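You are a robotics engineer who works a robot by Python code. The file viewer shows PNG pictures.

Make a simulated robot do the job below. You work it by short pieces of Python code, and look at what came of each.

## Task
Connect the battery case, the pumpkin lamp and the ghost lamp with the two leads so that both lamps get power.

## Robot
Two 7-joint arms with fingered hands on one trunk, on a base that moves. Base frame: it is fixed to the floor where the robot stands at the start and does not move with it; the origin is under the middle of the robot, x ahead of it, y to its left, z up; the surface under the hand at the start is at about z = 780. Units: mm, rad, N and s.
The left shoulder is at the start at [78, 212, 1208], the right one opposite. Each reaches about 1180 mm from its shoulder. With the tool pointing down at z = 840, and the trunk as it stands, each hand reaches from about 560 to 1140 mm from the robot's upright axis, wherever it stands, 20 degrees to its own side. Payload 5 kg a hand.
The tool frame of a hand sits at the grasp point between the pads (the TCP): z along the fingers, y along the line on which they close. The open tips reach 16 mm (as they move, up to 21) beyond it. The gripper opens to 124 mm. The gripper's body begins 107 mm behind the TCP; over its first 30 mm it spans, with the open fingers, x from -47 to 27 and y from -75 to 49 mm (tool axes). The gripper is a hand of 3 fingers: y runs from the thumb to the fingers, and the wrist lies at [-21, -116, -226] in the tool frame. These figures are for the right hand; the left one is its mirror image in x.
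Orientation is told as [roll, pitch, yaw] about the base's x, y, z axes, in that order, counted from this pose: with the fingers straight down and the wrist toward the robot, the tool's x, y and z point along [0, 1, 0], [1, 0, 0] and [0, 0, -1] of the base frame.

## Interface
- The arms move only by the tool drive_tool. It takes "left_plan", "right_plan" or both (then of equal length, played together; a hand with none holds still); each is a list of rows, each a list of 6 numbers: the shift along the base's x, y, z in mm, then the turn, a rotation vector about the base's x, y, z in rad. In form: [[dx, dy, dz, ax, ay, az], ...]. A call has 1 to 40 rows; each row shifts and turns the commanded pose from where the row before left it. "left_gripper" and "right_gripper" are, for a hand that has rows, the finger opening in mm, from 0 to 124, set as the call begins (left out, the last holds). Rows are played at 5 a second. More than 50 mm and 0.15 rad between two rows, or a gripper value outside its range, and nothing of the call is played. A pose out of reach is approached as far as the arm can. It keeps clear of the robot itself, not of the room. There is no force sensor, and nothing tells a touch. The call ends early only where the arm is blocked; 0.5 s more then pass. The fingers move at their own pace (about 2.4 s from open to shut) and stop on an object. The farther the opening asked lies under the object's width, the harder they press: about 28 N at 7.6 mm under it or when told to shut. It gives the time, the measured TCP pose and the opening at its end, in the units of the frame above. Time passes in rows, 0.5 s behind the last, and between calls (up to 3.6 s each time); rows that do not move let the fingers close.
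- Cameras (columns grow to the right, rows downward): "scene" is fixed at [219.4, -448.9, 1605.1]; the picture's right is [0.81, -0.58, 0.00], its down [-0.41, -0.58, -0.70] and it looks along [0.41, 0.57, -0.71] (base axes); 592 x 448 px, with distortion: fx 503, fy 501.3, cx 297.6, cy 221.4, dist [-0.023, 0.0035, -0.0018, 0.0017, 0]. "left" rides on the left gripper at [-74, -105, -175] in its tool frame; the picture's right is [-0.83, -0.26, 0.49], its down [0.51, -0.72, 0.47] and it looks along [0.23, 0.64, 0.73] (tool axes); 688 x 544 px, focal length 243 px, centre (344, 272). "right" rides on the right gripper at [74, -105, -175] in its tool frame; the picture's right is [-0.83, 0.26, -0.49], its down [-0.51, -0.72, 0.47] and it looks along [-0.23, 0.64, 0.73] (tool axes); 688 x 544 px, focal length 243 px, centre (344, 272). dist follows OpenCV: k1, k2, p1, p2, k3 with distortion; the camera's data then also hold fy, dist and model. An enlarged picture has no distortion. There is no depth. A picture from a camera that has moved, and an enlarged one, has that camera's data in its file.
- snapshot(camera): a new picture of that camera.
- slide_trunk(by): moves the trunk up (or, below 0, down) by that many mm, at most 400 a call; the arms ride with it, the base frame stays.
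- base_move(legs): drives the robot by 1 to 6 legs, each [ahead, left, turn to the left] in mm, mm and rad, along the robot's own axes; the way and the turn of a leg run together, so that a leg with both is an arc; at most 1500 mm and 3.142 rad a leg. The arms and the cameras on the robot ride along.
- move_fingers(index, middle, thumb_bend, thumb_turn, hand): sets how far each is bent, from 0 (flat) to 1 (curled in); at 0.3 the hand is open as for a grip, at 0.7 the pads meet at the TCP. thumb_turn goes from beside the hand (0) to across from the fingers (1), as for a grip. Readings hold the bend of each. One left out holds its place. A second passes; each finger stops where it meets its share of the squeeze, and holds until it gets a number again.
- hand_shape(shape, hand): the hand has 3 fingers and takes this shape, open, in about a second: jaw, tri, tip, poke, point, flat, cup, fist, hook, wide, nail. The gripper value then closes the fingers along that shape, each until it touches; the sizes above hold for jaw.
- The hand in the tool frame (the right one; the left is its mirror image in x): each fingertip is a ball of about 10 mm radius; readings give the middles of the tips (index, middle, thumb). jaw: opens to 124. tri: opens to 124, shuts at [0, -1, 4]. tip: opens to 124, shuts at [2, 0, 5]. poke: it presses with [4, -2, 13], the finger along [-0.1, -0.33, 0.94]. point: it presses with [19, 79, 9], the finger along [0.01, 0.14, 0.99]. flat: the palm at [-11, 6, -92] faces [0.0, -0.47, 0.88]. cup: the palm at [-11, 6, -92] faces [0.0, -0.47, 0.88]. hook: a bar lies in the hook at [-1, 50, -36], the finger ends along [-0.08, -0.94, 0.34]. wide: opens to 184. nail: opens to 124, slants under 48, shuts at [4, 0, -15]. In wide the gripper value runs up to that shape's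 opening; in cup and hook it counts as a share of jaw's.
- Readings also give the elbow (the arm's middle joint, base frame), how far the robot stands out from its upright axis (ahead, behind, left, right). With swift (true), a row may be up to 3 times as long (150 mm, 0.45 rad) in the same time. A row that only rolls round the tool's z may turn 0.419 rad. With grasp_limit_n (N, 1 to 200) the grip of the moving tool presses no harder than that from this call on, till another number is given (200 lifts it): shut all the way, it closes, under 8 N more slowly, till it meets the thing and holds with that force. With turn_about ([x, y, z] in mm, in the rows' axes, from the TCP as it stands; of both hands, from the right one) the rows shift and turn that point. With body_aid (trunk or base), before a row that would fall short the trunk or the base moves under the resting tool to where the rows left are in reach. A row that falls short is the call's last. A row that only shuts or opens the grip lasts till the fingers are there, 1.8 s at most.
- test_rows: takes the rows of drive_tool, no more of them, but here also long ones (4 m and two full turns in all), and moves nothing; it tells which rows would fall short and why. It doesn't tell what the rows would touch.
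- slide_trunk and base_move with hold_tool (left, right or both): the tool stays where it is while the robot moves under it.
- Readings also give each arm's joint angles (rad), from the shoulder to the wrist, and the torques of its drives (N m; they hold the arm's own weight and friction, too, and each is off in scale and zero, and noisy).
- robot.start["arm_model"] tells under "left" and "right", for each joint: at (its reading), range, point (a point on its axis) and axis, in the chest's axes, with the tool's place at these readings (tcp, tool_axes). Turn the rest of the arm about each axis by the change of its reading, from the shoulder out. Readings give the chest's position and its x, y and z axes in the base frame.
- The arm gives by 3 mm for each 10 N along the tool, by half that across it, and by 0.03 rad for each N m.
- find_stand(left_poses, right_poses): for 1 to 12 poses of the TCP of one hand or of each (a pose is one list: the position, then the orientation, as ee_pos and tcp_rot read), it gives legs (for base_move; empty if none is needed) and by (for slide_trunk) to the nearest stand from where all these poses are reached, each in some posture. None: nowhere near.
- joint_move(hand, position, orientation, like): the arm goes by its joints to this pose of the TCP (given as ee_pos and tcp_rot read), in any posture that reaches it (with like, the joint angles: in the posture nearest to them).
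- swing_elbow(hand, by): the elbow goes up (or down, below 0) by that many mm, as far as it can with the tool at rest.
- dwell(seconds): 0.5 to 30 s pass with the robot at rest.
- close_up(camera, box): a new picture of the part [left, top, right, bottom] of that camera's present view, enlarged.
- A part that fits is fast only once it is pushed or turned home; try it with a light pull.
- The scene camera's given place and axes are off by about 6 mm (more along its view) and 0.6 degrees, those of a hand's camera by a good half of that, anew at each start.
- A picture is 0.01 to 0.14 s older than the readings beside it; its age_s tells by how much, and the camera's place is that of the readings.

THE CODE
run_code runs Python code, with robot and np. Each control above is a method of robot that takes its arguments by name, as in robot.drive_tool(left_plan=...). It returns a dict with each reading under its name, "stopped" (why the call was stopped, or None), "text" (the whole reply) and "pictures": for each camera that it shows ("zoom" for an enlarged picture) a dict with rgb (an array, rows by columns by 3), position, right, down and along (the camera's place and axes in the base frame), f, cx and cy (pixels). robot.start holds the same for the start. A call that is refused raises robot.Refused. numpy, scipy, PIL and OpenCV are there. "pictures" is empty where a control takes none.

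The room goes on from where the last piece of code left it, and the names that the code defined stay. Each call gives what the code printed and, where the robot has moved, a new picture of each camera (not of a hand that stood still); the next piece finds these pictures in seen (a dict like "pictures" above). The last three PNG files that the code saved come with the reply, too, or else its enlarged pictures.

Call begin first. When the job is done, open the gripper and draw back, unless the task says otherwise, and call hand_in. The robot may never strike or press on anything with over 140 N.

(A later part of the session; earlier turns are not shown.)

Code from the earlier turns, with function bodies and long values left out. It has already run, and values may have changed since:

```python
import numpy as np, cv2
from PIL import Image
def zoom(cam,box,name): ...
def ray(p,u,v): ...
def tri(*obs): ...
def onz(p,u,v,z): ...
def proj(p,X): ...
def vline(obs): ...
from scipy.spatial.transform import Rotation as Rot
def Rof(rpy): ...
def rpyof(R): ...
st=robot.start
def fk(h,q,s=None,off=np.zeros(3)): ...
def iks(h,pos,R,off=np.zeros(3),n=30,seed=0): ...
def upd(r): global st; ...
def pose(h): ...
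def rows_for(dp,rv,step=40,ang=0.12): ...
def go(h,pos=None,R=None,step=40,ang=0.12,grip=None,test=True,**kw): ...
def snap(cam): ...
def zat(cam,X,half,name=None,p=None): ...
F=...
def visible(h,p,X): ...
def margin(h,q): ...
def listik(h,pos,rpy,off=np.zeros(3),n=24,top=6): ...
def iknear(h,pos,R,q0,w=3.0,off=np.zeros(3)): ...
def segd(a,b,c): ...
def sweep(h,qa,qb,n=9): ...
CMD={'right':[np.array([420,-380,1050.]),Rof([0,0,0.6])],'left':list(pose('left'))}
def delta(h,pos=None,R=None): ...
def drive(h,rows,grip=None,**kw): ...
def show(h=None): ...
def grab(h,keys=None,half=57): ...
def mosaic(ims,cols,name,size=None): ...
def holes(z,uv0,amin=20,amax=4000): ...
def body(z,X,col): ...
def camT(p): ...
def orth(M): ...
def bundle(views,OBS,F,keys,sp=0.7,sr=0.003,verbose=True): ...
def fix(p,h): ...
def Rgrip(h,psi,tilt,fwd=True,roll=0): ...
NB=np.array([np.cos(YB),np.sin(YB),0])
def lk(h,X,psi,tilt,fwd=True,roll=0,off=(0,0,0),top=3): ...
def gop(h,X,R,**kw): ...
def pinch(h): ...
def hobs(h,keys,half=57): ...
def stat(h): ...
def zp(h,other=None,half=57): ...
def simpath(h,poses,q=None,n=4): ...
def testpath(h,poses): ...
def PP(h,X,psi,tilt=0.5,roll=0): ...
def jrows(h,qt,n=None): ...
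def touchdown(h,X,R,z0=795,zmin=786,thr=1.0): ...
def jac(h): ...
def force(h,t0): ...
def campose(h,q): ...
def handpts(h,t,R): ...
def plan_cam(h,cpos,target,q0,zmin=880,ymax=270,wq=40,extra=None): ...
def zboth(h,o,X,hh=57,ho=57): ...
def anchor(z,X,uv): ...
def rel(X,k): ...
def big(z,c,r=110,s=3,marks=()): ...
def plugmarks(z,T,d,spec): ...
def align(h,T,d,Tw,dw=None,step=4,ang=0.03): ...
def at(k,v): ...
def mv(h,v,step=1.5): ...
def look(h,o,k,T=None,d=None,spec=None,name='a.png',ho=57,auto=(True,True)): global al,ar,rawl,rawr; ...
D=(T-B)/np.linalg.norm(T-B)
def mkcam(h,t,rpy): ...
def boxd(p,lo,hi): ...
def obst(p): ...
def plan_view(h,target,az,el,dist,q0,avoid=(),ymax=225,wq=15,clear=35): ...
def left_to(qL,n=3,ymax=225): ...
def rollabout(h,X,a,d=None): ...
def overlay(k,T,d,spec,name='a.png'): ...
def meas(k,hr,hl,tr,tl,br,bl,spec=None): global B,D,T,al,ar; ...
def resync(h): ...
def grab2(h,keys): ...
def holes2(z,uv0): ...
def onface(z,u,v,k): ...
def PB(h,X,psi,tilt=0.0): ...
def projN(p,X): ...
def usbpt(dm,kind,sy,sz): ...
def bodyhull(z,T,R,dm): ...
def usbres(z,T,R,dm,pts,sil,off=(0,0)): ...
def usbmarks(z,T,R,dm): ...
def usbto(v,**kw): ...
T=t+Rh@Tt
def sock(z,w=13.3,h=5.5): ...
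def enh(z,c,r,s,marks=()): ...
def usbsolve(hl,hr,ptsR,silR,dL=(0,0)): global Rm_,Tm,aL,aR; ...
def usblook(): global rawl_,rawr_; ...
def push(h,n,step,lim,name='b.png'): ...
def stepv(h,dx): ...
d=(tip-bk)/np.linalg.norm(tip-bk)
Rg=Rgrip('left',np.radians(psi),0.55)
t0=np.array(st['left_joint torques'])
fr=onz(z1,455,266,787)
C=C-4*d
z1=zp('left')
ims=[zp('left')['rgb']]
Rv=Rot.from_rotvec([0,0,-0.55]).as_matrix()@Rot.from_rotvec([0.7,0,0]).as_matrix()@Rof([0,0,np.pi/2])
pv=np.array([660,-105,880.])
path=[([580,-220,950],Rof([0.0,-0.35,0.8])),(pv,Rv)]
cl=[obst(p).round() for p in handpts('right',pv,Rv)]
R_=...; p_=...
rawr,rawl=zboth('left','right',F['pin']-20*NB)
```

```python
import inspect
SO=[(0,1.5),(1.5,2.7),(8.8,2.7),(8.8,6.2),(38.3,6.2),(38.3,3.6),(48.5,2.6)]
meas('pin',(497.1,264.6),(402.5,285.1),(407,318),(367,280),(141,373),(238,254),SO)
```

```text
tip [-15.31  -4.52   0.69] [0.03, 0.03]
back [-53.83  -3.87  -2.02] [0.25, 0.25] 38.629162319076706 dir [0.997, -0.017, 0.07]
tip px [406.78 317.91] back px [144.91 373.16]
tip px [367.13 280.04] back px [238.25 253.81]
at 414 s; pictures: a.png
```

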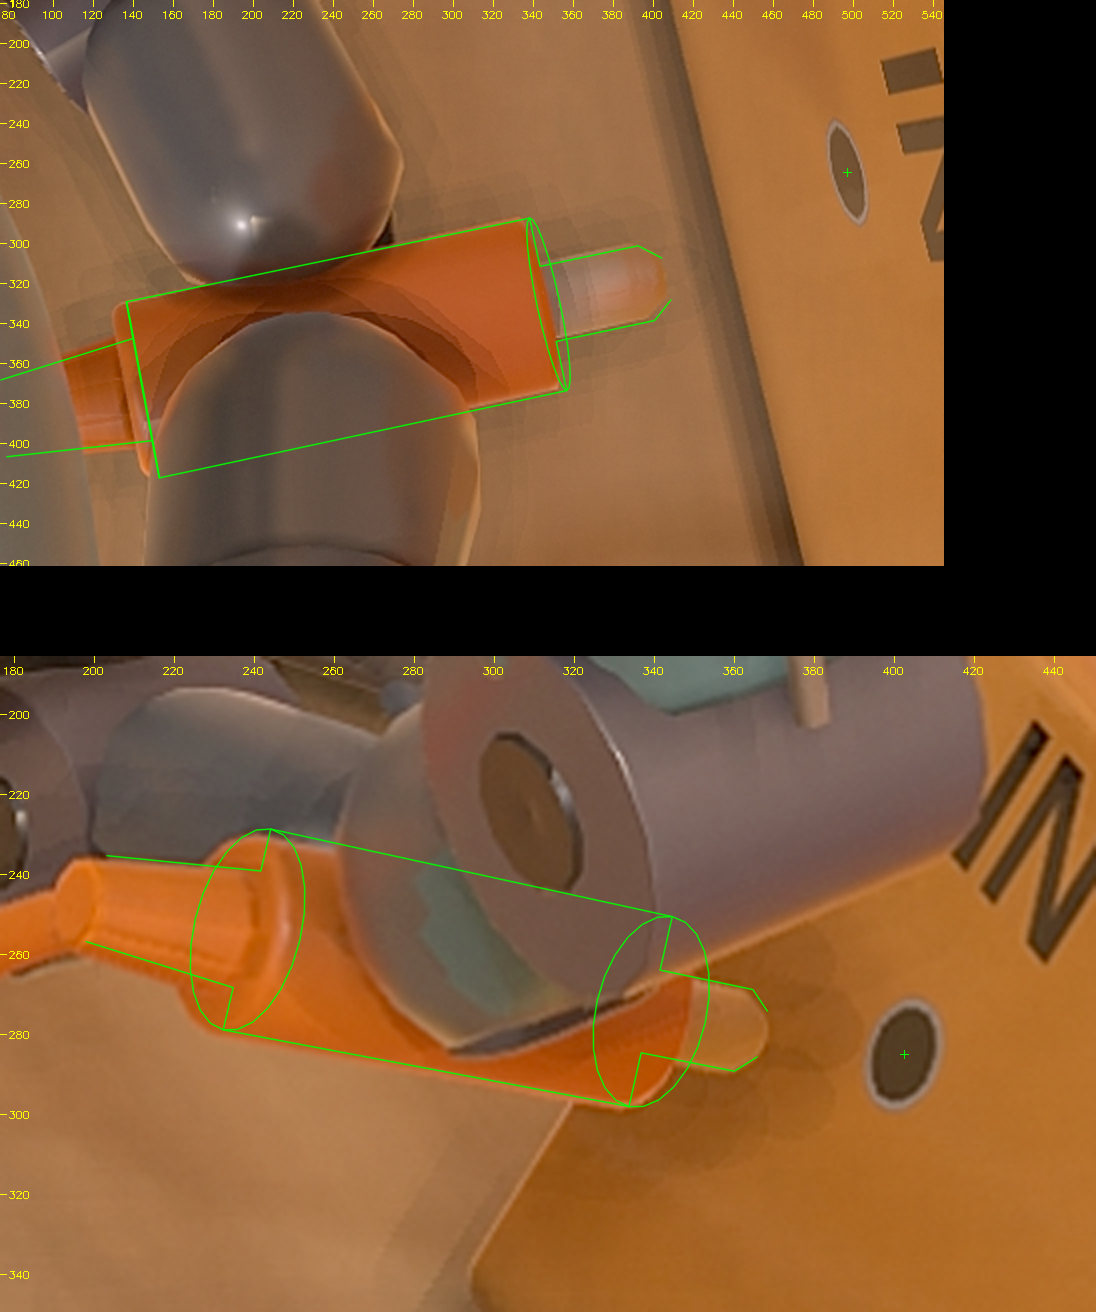

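```python
meas('pin',(497.1,264.6),(402.5,285.1),(407,318),(367,280),(138,374),(235,254.5))
r=align('left',T,D,at('pin',[-5,0,0]));print(r['stopped'],CMD['left'][0])
SO=[(0,1.5),(1.5,2.7),(8.8,2.7),(8.8,6.2),(39,6.2),(39,3.6),(48.5,2.6)]
look('left','right','pin',at('pin',[-5,0,0]),NB,SO,name='e1.png')
```

```text
tip [-15.31  -4.52   0.69] [0.03, 0.03]
back [-54.35  -3.86  -2.38] [0.13, 0.13] 39.170490293612325 dir [0.997, -0.017, 0.078]
None [705.3   63.22 810.7 ]
hole [500.8  262.42]
hole auto [  0.4 402.1 285.  310. ]
hole [402.1  285.03]
tip px [467.31 269.51] back px [200.62 325.91]
tip px [387.98 281.08] back px [268.15 247.52]
at 415 s; pictures: scene, left, e1.png
```

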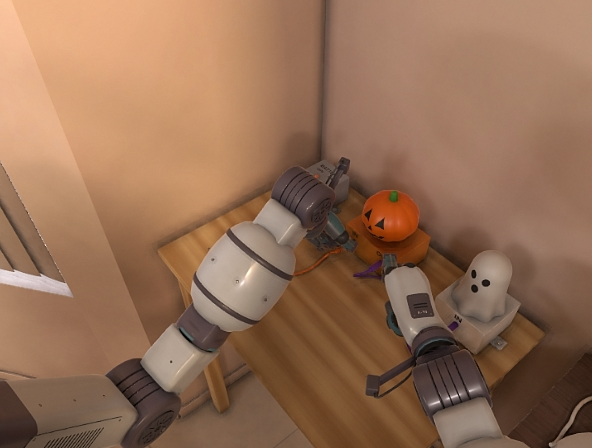

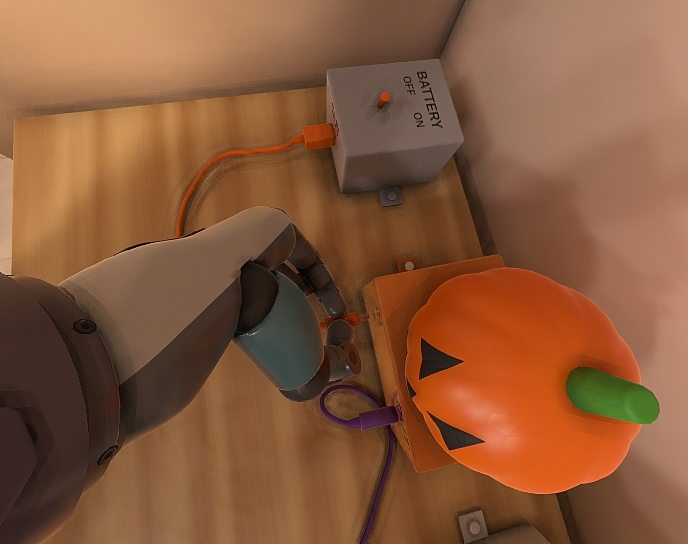

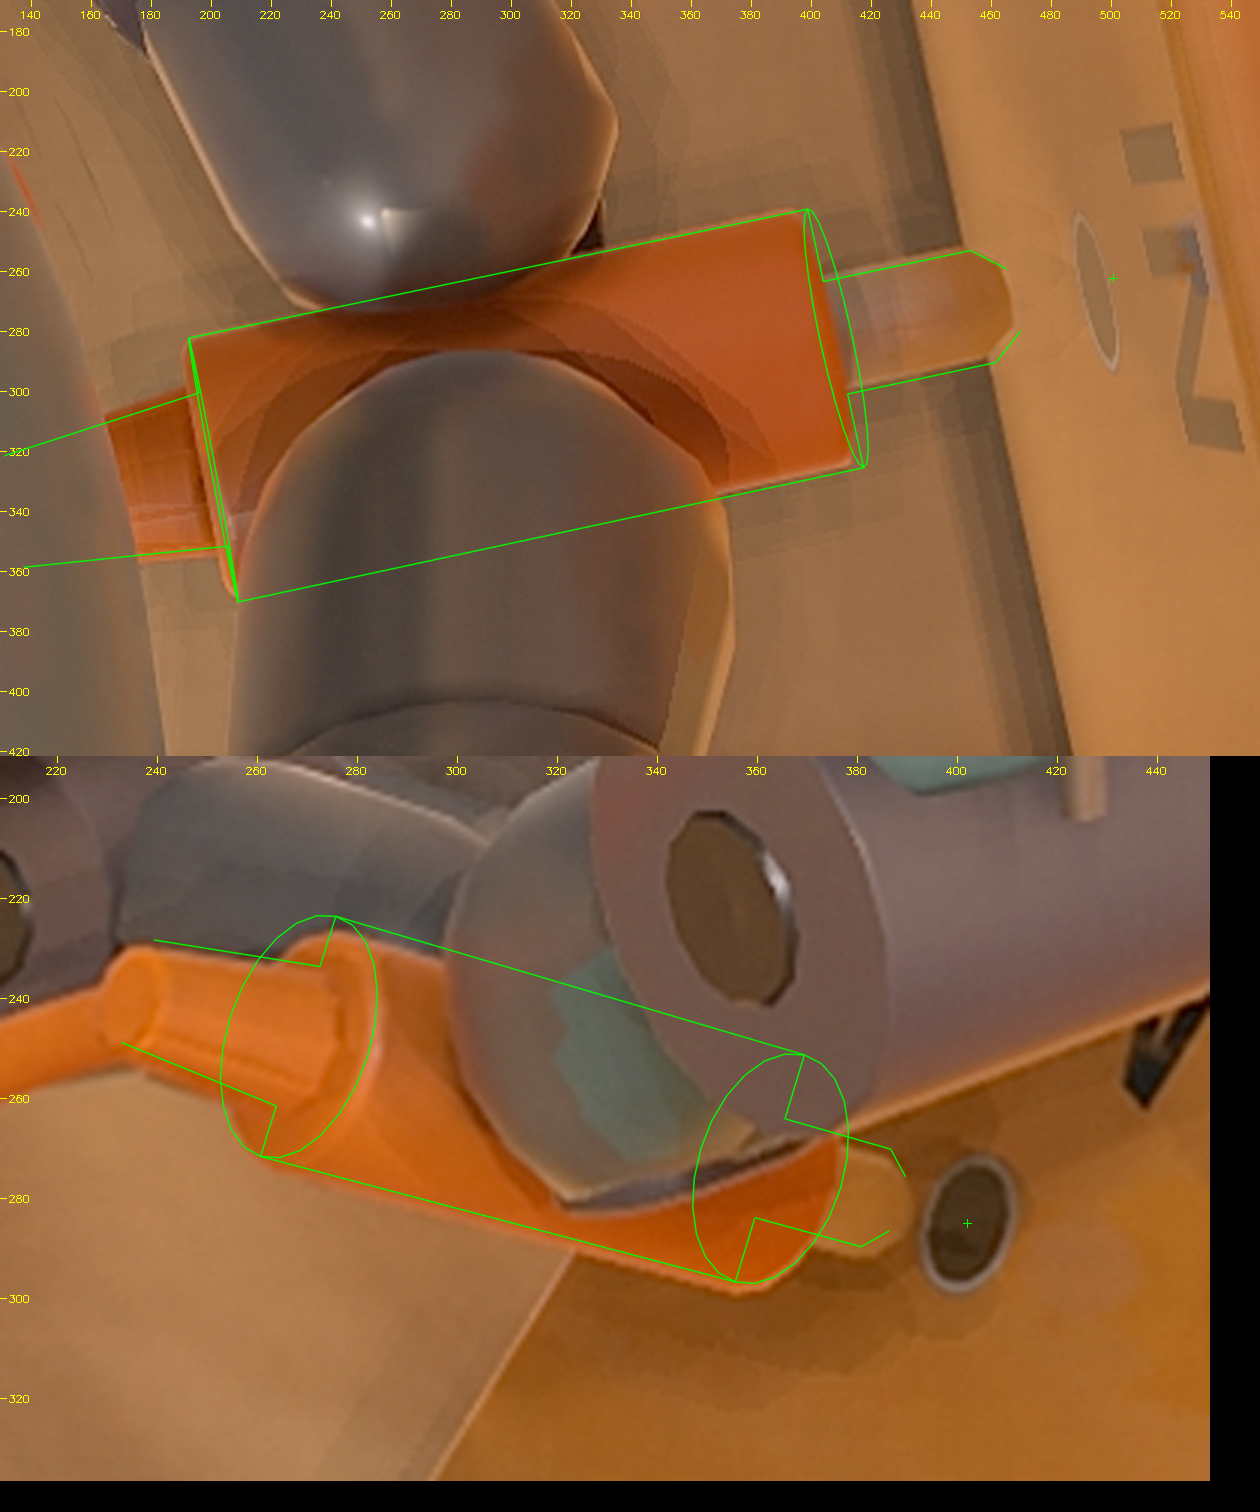

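```python
meas('pin',(495.6,267),(402.1,285.0),(467.3,270),(389.7,282),(198.5,326),(268,250))
d=np.array([-1.5,0,0])-rel(T,'pin');print(d)
r=align('left',T,(D+NB)/2,at('pin',[-2,0,0]));print(r['stopped'],CMD['left'][0])
look('left','right','pin',at('pin',[-2,0,0]),NB,SO,name='e2.png',auto=(False,False))
```

```text
tip [-4.05  0.37 -0.29] [0.05, 0.05]
back [-43.39   0.45  -0.85] [0.07, 0.07] 39.35067141641808 dir [1.0, -0.002, 0.014]
[ 2.55 -0.37  0.29]
None [707.32  62.9  811.17]
hole [493.17 267.37]
hole [402.1 285. ]
tip px [479.77 270.18] back px [213.55 326.09]
tip px [396.48 283.43] back px [278.03 250.26]
at 416 s; pictures: scene, e2.png
```

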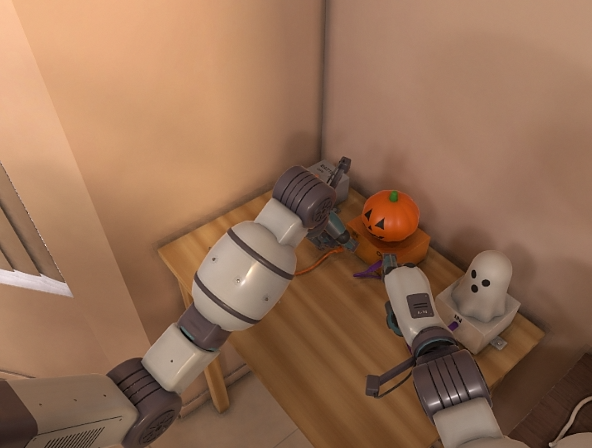

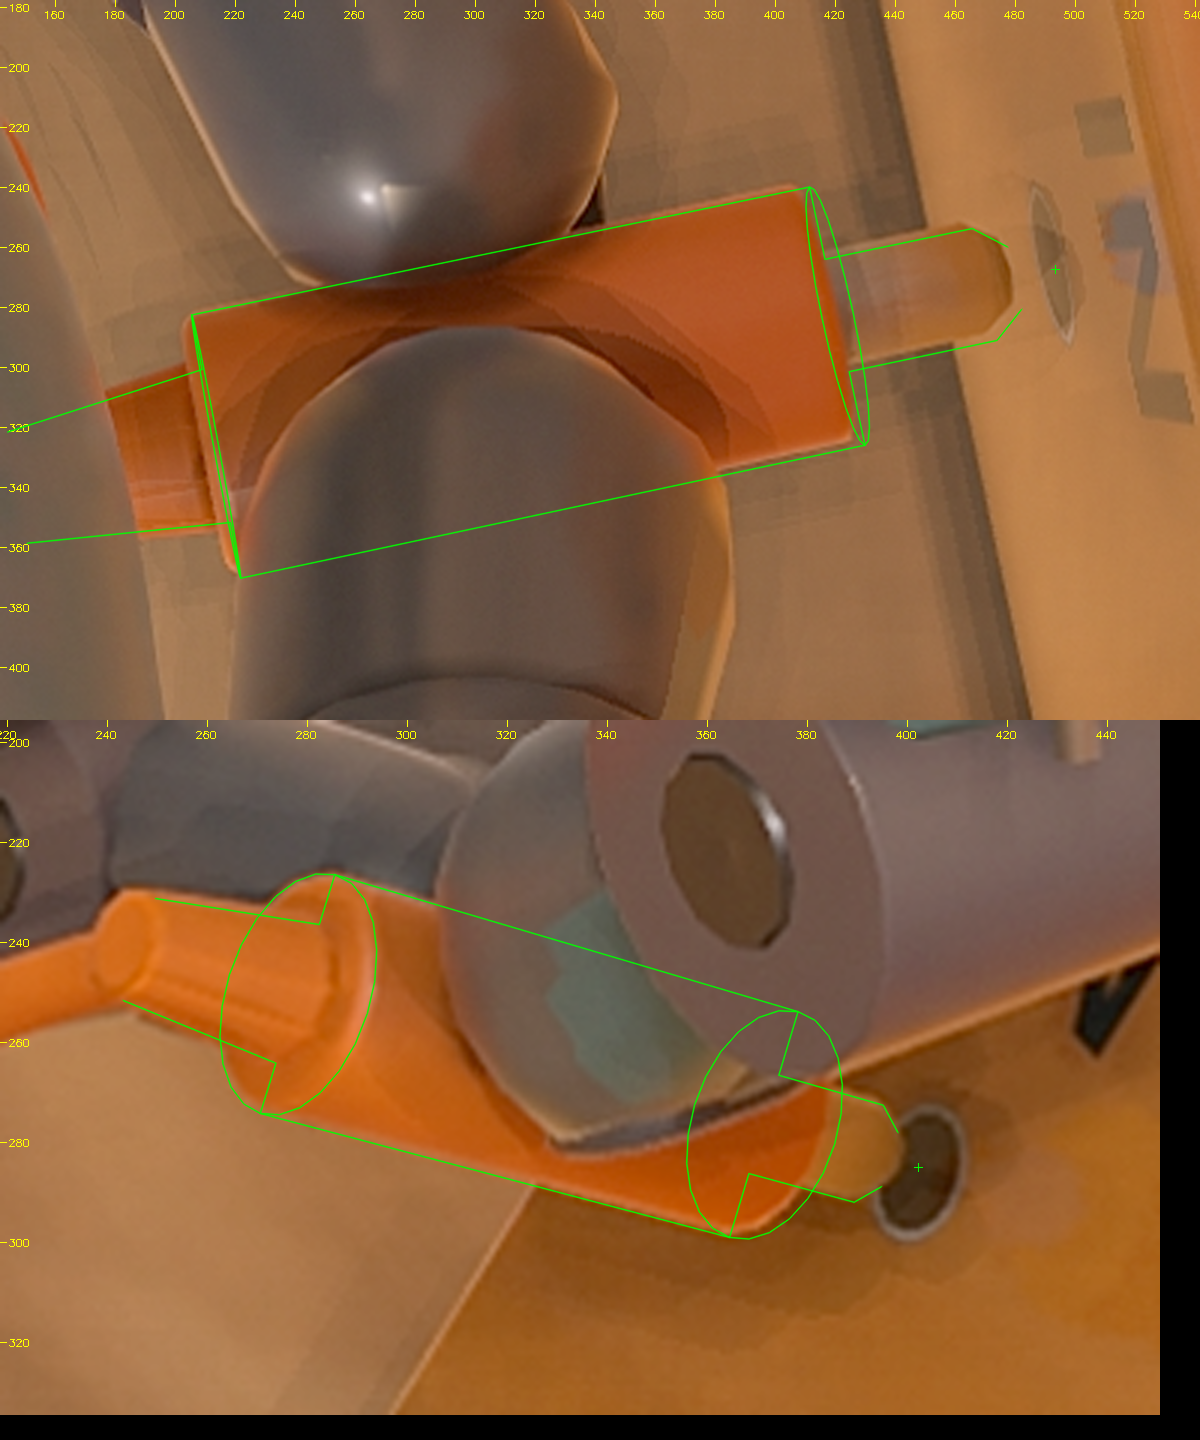

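```python
tau0=np.array(st['left_joint torques'])
push('left',7,1.2,11,'e3.png')
```

```text
0 [704.71  70.5  824.19] [0.3  0.28 0.29] [-6.5, 8.6, -14.0] [-3.8, -15.6, -15.7]
1 [705.91  70.55 824.19] [-0.28 -0.18  0.09] [-6.5, 8.6, -14.0] [-3.8, -15.6, -15.7]
2 [707.11  70.61 824.19] [-0.89 -0.71  0.12] [-6.5, 8.6, -14.0] [-3.8, -15.6, -15.7]
3 [708.31  70.66 824.19] [ 0.06 -1.05  0.17] [-6.5, 8.6, -14.0] [-3.8, -15.6, -15.7]
4 [709.51  70.71 824.19] [-2.06 -0.46 -2.53] [-6.5, 8.6, -14.0] [-3.8, -15.6, -15.7]
5 [710.71  70.76 824.19] [-0.64 -0.35 -2.32] [-7.0, 8.5, -12.8] [-2.7, -15.5, -15.5]
6 [711.91  70.82 824.19] [-4.31 -0.57 -2.39] [-6.0, 9.1, -13.0] [-2.7, -15.5, -15.5]
at 420 s; pictures: scene, left, e3.png
```

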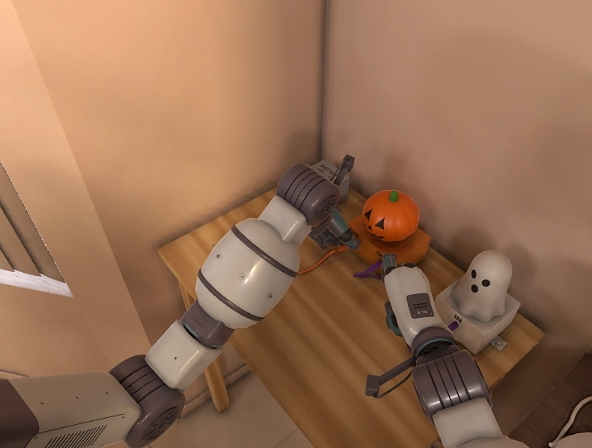

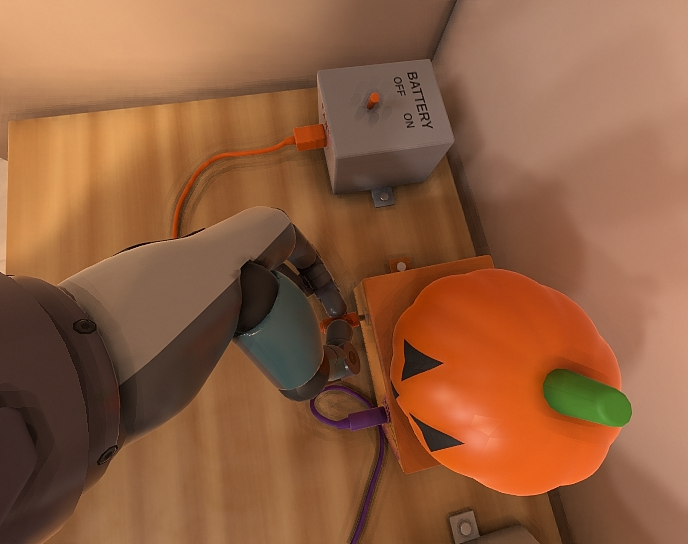

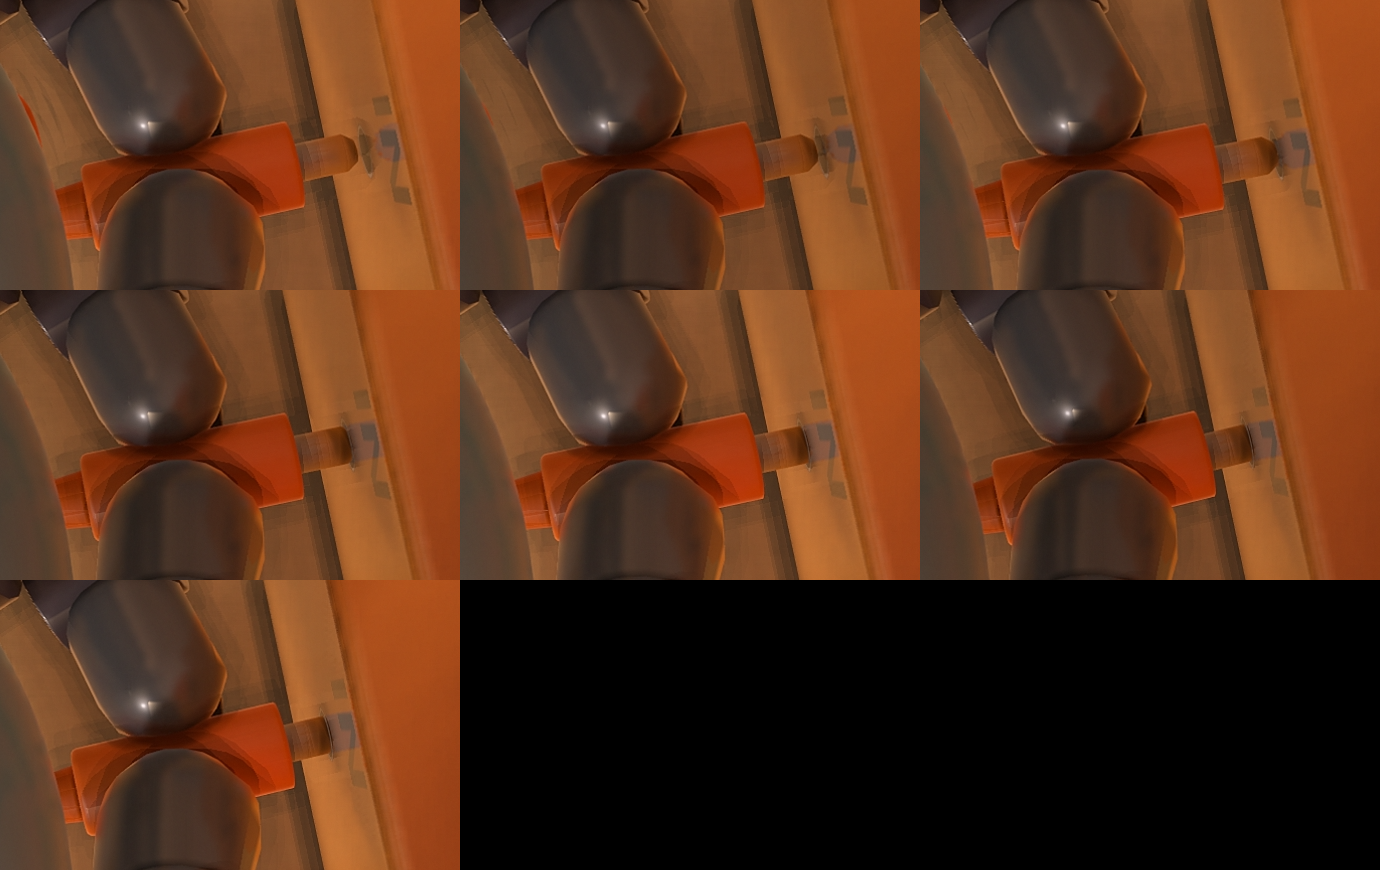

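```python
push('left',6,1.2,12,'e4.png')
a,b=zboth('left','right',F['pin']-20*NB)
from PIL import Image
Image.fromarray(b['rgb']).save('e5.png')
```

```text
0 [713.11  70.87 824.19] [-3.76 -2.23  0.46] [-6.0, 9.1, -13.0] [-2.7, -15.5, -15.5]
1 [714.31  70.92 824.19] [-8.45 -1.28  0.28] [-6.0, 9.1, -13.0] [-2.7, -15.5, -15.5]
2 [715.5   70.97 824.19] [-10.46  -1.69   0.04] [-6.0, 9.1, -13.0] [-2.7, -15.5, -15.5]
3 [716.7   71.03 824.19] [-12.78  -3.27  -1.63] [-6.0, 9.1, -13.0] [-2.7, -15.5, -15.5]
at 422 s; pictures: scene, left, e4.png, e5.png
```

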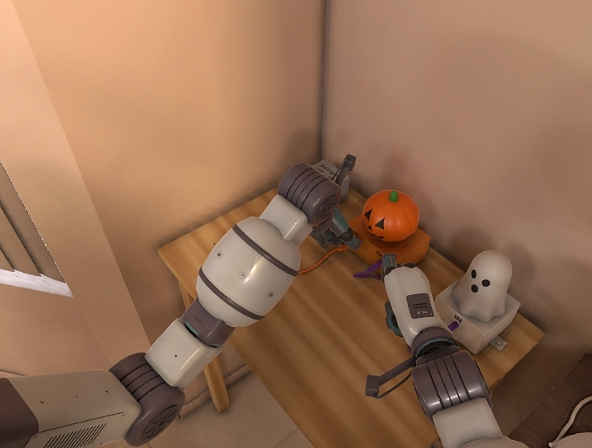

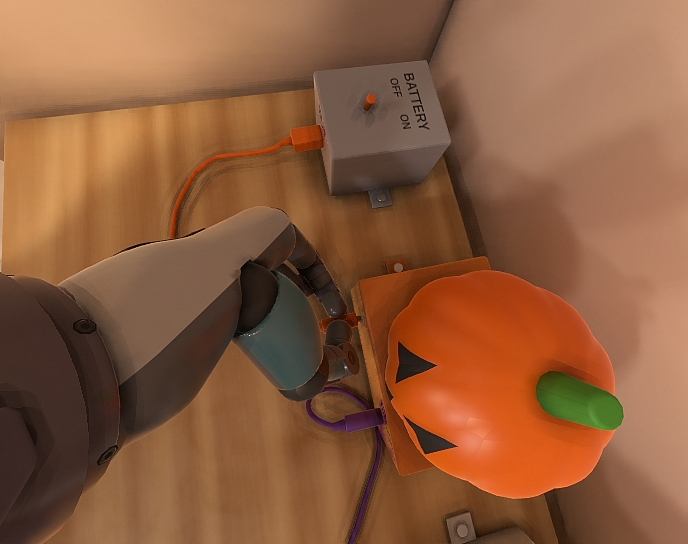

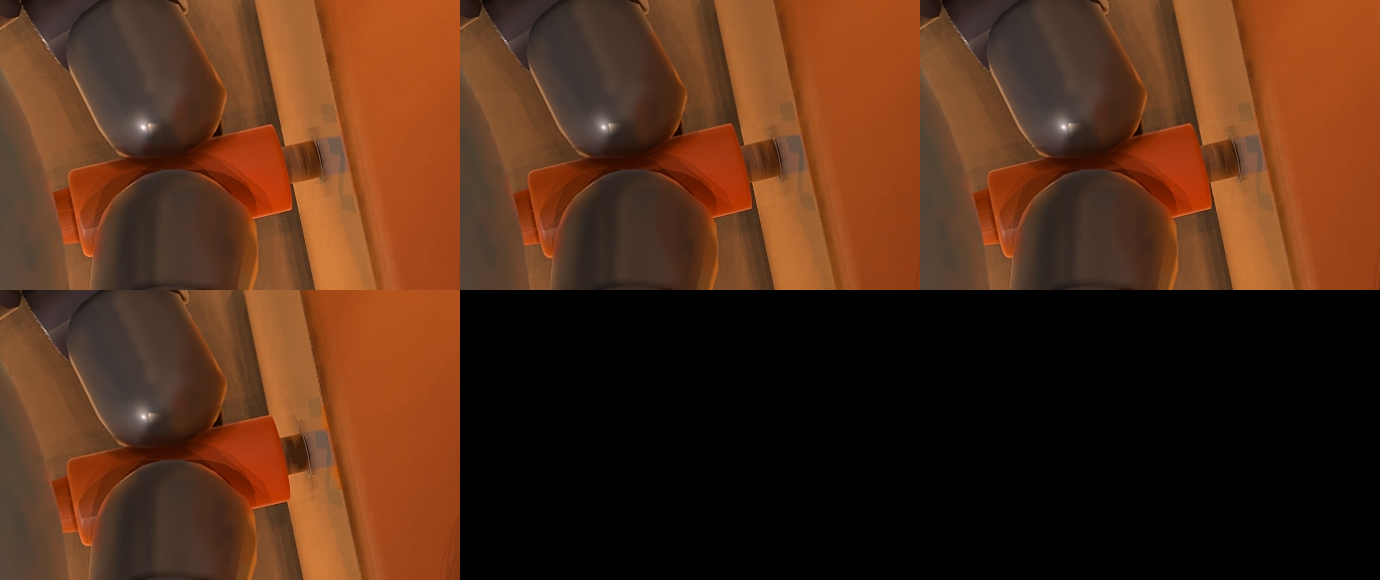

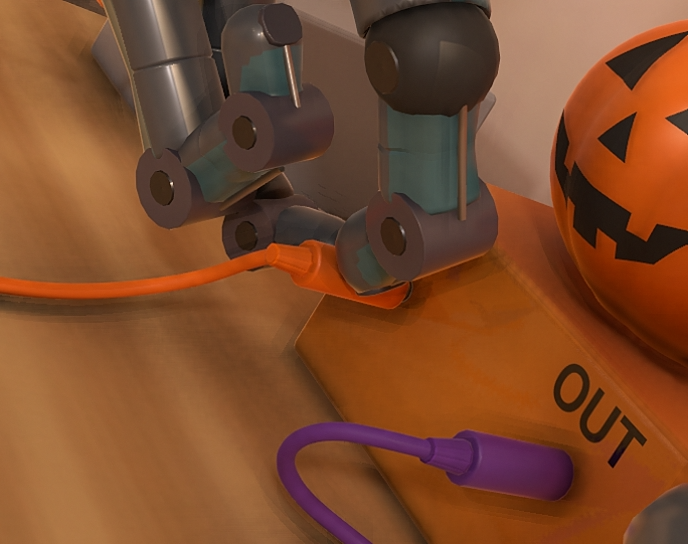

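```python
mv('left',[0,-0.4,0])
push('left',5,1.0,17,'e6.png')
```

```text
0 [717.72  70.67 824.19] [-7.58 -1.58 -2.23] [-6.0, 9.1, -13.0] [-2.7, -15.5, -15.5]
1 [718.72  70.71 824.19] [-9.7  -2.34 -1.62] [-6.0, 9.1, -13.0] [-2.7, -15.5, -15.5]
2 [719.72  70.76 824.19] [-10.93  -2.57  -1.64] [-6.0, 9.1, -13.0] [-2.7, -15.5, -15.5]
3 [720.72  70.8  824.19] [-12.06  -0.58  -2.99] [-6.0, 9.1, -13.0] [-2.7, -15.5, -15.5]
4 [721.72  70.84 824.19] [-14.11  -1.57  -1.83] [-6.0, 9.1, -13.0] [-2.7, -15.5, -15.5]
at 424 s; pictures: scene, left, e6.png
```

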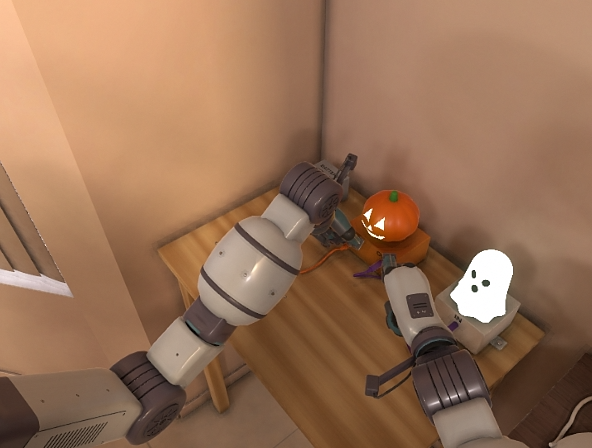

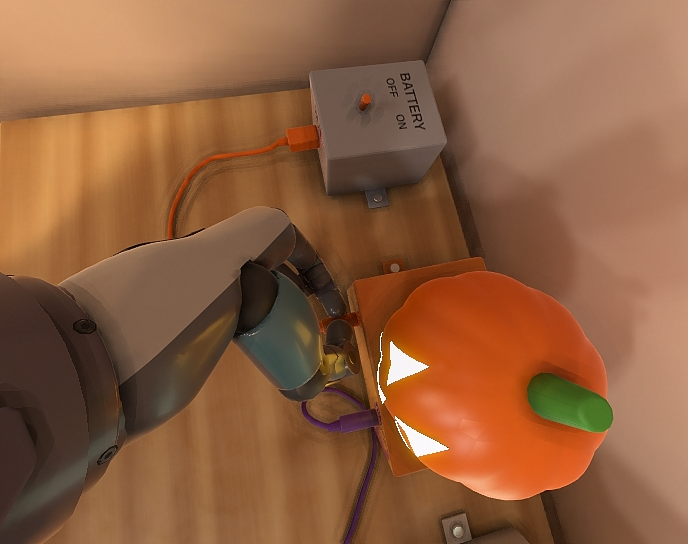

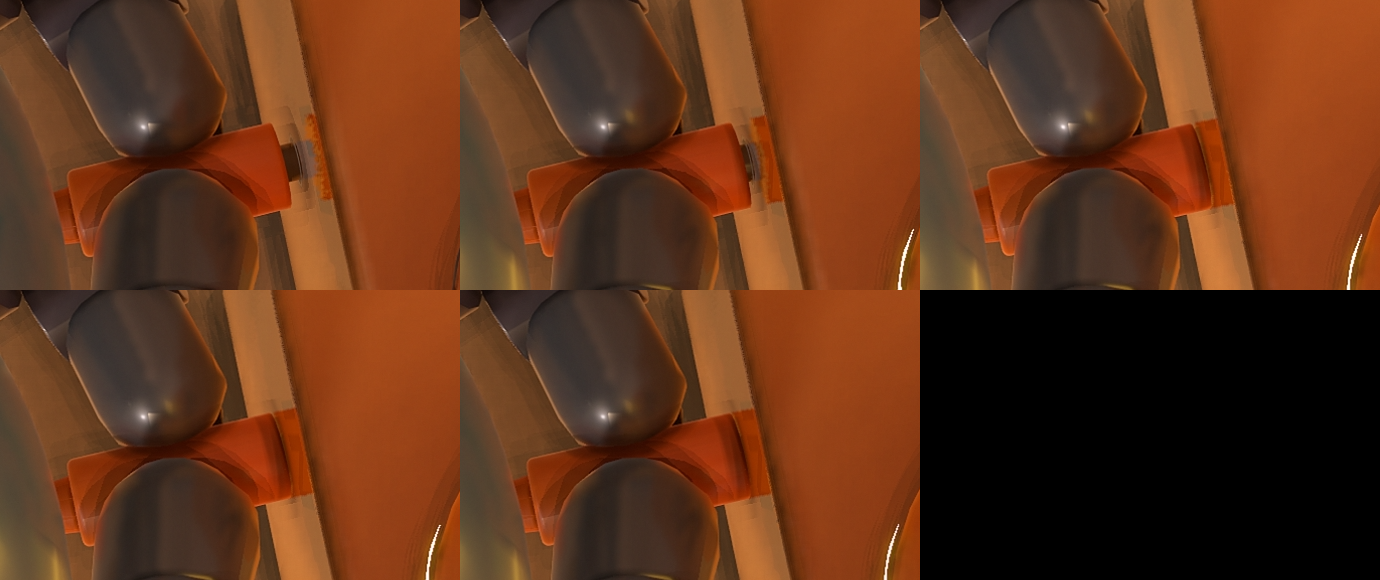

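```python
ims=[]
stepv('left',0.8)
for i in range(8):
    f=stepv('left',-1.2)
    if f[0]>1.0:break
mosaic(ims,3,'e7.png')
```

```text
[722.52  70.88 824.19] [-16.07  -1.74  -4.09] 1.2
[721.32  70.83 824.19] [-15.94  -2.1   -4.26] 1.2
[720.12  70.77 824.19] [-12.12  -2.12  -2.55] 1.2
[718.92  70.72 824.19] [-6.97  0.97 -3.29] 1.2
[717.72  70.67 824.19] [-1.26  0.79 -2.12] 1.2
[716.52  70.62 824.19] [ 0.43  0.98 -2.62] 1.2
[715.32  70.56 824.19] [-0.95  0.72 -2.85] 1.2
[714.12  70.51 824.19] [ 4.53  0.04 -1.72] 0.9
at 427 s; pictures: scene, e7.png
```

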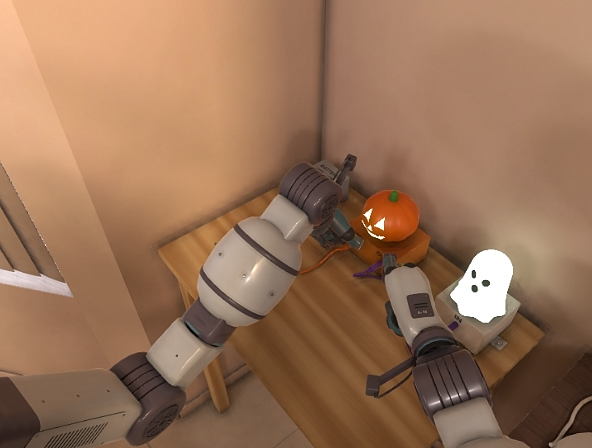

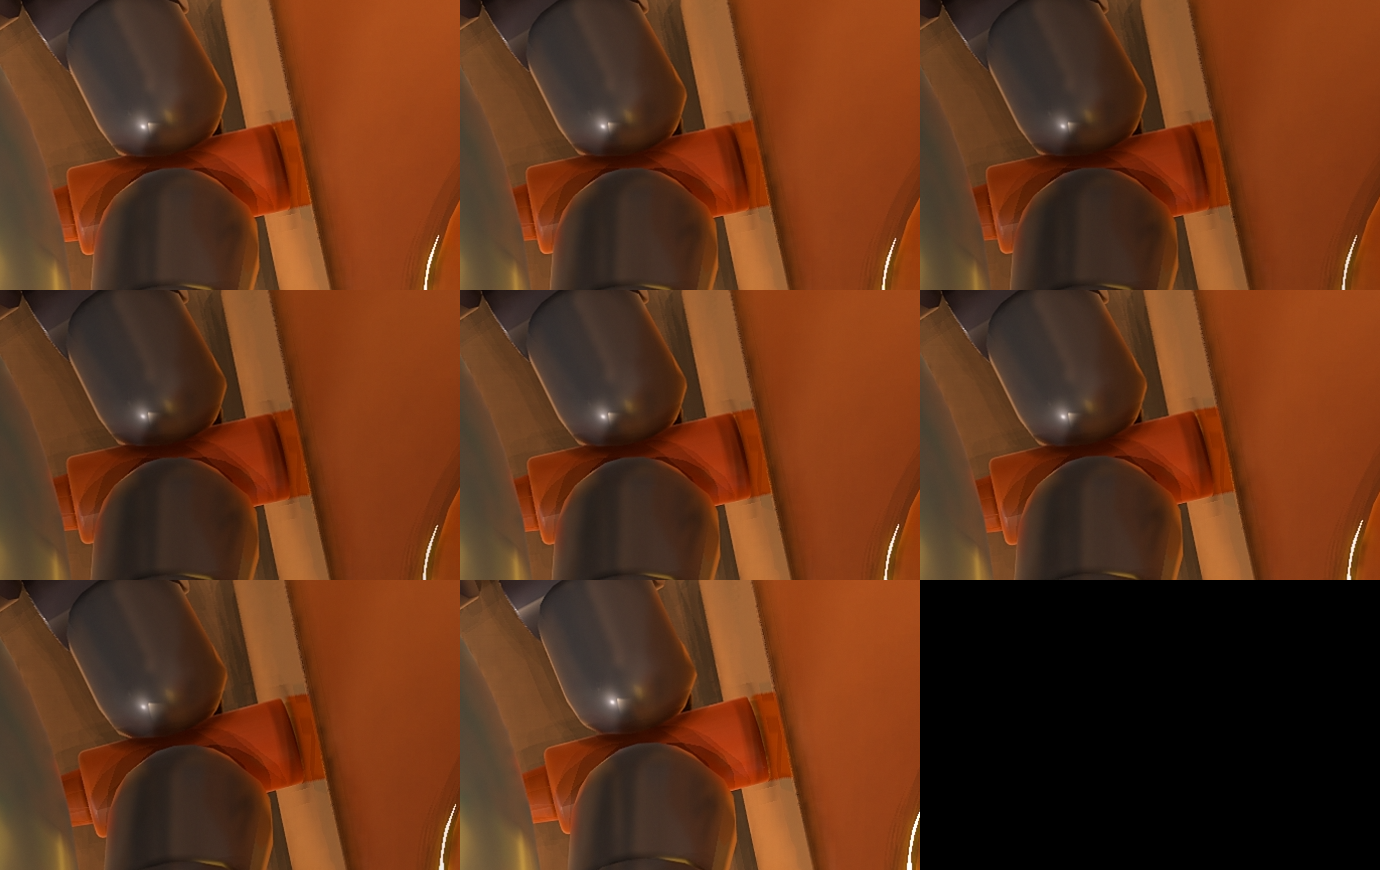

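```python
ims=[]
for i in range(6):
    f=stepv('left',1.2)
    if f[0]<-9:break
for i in range(4):
    f=stepv('left',-1.0)
    if f[0]>-3:break
r=drive('left',[[0]*6]*6,26);print(r['stopped'],st['left_finger_gap'])
a,b=zboth('left','right',F['pin']-20*NB)
mosaic([a['rgb'],b['rgb']],2,'e8.png')
```

```text
[715.32  70.56 824.19] [ 3.61 -0.86  0.96] 0.5
[716.52  70.62 824.19] [-1.68 -1.73 -1.73] 1.1
[717.72  70.67 824.19] [-5.72  0.27 -1.4 ] 0.5
[718.92  70.72 824.19] [-7.5  -1.12 -1.12] 0.6
[720.12  70.77 824.19] [-8.93 -0.36 -1.41] 1.2
[721.32  70.83 824.19] [-12.27  -2.21  -1.24] 1.2
[720.32  70.78 824.19] [-11.64  -1.92  -1.01] 1.2
[719.32  70.74 824.19] [-8.52 -0.47 -1.05] 1.2
[718.32  70.7  824.19] [-3.06  0.75  0.02] 1.2
[717.32  70.65 824.19] [ 0.84 -0.52 -1.18] 0.8
None 27.3
at 435 s; pictures: scene, left, e8.png
```

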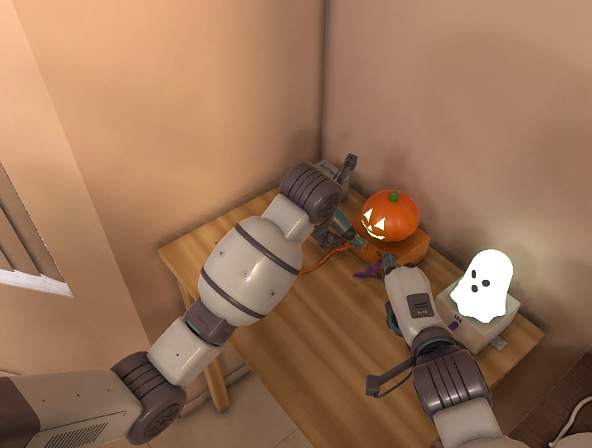

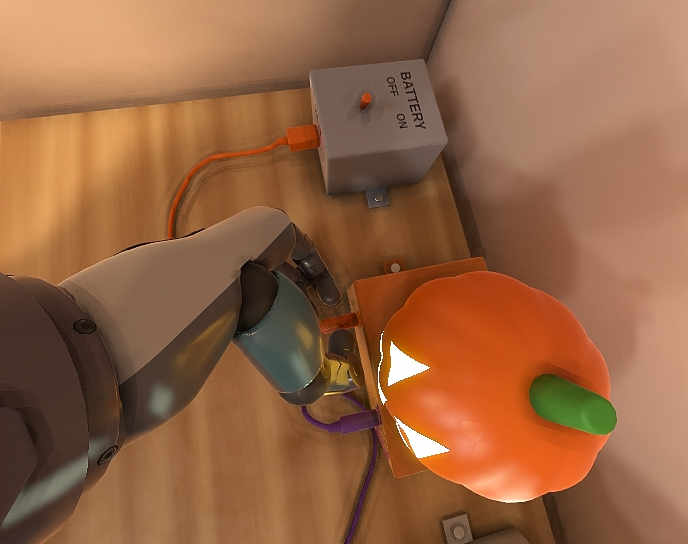

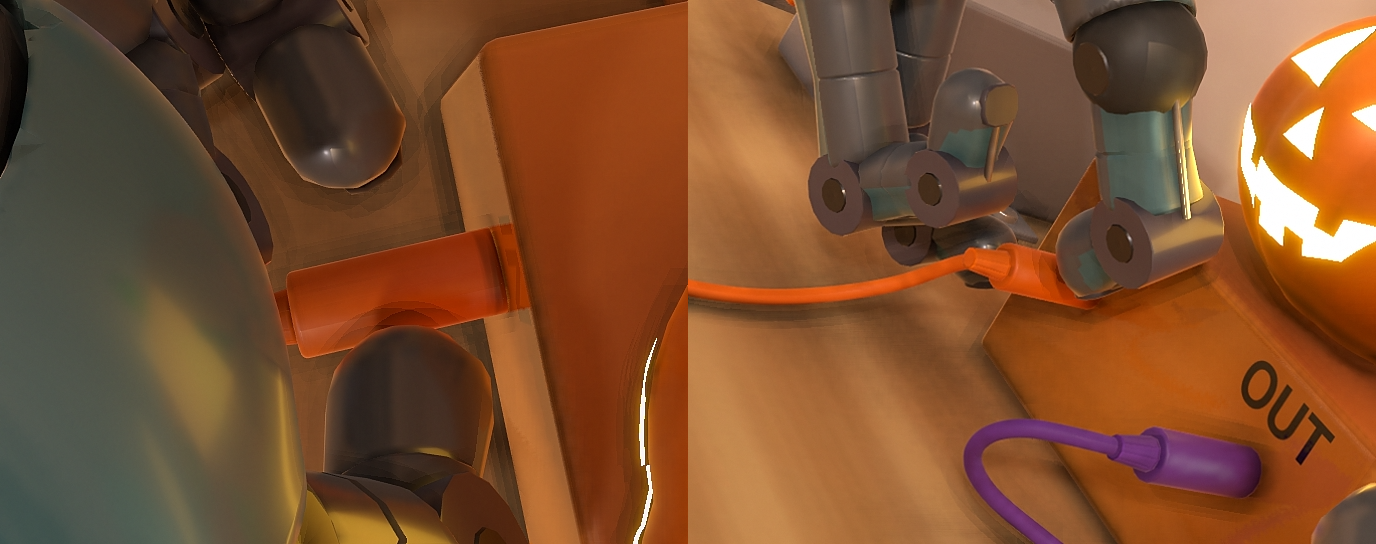

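```python
t,R=CMD['left'];print(R[:,2])
r=go('left',t-25*R[:,2],step=5);print(r['stopped'])
r=go('left',CMD['left'][0]+[-40,0,40],step=12);print(r['stopped'],CMD['left'][0],st['left_elbow'] if 'left_elbow' in st else [k for k in st if 'elbow' in k])
b=zat('right',F['pin']-20*NB,70,p=fix(snap('right'),'right'))
mosaic([b['rgb']],1,'e9.png')
```

```text
[ 0.49 -0.42 -0.77]
None
None [668.99  73.5  870.4 ] [210.0, 26.9, 813.2]
at 438 s; pictures: scene, left, e9.png
```

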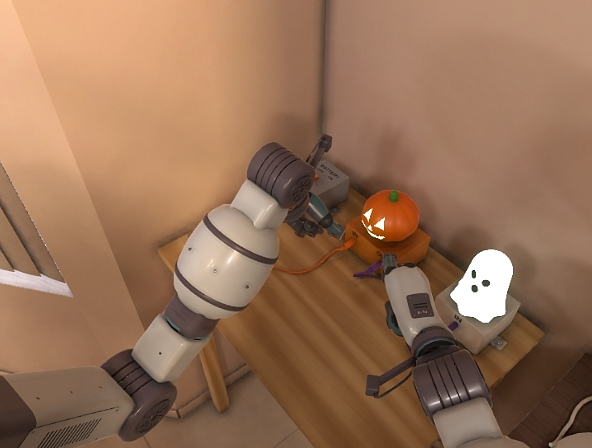

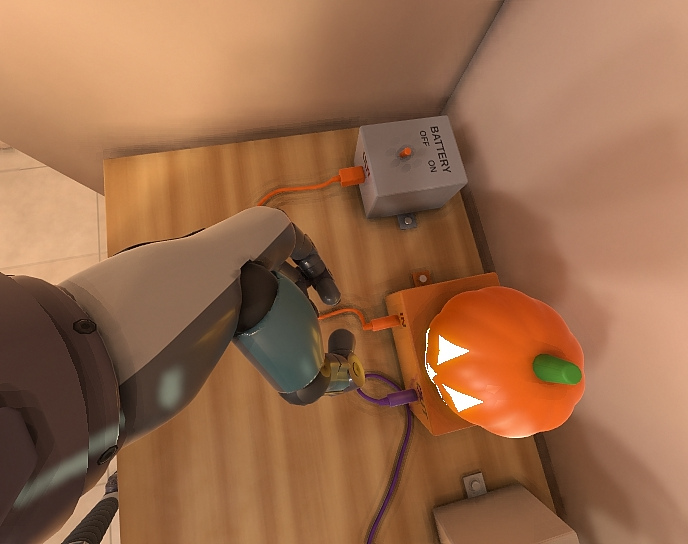

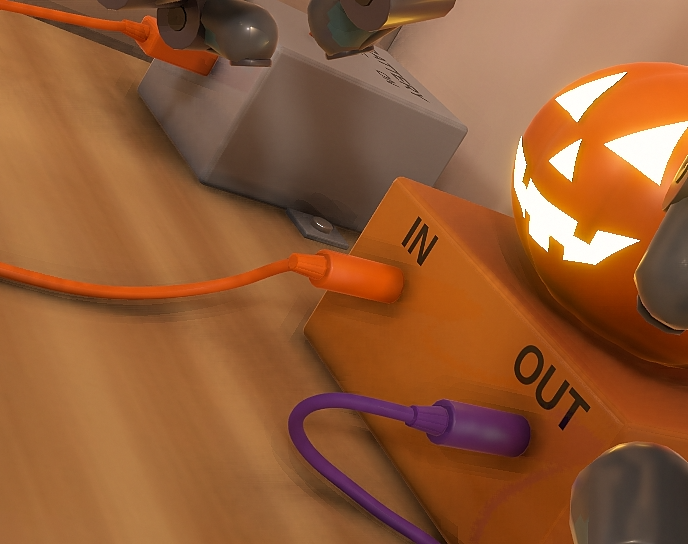

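```python
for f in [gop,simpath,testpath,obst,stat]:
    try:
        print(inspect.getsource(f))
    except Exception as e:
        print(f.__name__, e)
stat()
```

```text
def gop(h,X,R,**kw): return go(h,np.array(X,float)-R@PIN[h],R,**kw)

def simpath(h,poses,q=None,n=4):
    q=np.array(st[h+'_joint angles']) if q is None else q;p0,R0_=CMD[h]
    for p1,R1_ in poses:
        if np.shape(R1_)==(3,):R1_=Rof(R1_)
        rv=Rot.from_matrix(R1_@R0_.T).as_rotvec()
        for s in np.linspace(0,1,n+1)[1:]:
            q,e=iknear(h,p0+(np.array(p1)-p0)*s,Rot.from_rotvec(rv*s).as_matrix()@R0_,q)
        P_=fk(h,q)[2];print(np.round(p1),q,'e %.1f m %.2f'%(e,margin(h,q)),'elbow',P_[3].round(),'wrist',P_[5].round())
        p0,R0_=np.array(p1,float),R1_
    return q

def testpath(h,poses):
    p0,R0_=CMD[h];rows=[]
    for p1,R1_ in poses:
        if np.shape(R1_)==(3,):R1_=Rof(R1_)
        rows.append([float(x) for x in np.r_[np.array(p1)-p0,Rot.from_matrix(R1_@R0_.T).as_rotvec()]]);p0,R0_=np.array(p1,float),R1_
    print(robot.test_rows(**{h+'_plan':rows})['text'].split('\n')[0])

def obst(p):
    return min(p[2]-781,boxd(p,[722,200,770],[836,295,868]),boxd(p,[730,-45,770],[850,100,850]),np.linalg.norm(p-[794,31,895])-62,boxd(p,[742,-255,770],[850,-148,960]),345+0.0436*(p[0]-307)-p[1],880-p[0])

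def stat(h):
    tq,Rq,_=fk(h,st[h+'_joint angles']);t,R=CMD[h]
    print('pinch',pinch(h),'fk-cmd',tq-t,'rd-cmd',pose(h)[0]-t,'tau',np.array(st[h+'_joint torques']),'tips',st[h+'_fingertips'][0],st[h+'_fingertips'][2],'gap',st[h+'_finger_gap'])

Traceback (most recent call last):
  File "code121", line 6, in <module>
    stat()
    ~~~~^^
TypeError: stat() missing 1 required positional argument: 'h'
at 438 s; pictures: none, as the robot has not moved
```

```python
PR=[([600,-170,940],[0.05,-0.45,0.85]),([560,-230,970],[0.1,-0.2,0.7]),([520,-330,1000],[0.1,-0.1,0.5])]
simpath('right',PR);testpath('right',PR)
print(st['left_joint angles'],Rot.from_matrix(CMD['left'][1]).as_rotvec())
PL=[([620,60,930],[-0.4,0.35,1.4]),([560,40,990],[-0.2,0.1,1.0])]
print(st['left_tcp_rot'] if 'left_tcp_rot' in st else list(st.keys()))
simpath('left',PL);testpath('left',PL)
```

```text
[ 600 -170  940] [ 1.56  0.57 -1.21  1.98  0.68 -0.8   0.61] e 0.0 m 0.53 elbow [ 340. -751. 1007.] wrist [ 491. -343. 1091.]
[ 560 -230  970] [ 1.67  0.63 -1.19  2.09  0.87 -1.12  0.73] e 0.0 m 0.42 elbow [ 346. -777. 1054.] wrist [ 468. -365. 1165.]
[ 520 -330 1000] [ 1.7   0.8  -1.13  2.26  0.95 -1.3   0.9 ] e 0.0 m 0.26 elbow [ 304. -844. 1087.] wrist [ 420. -434. 1210.]
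every row is in reach
[0.99, 0.253, 0.136, 1.841, 0.056, -1.981, 1.768] [-0.31  2.57 -0.69]
[-0.453, 0.545, 1.69]
[620  60 930] [ 1.03  0.68 -0.19  2.    0.48 -2.01  1.88] e 0.0 m 0.00 elbow [185. 195. 896.] wrist [ 507.   39. 1157.]
[560  40 990] [ 1.24  0.95 -0.49  2.17  0.7  -2.01  1.68] e 0.0 m 0.00 elbow [ 184.  281. 1010.] wrist [ 454.   -3. 1217.]
every row is in reach
at 438 s; pictures: scene
```

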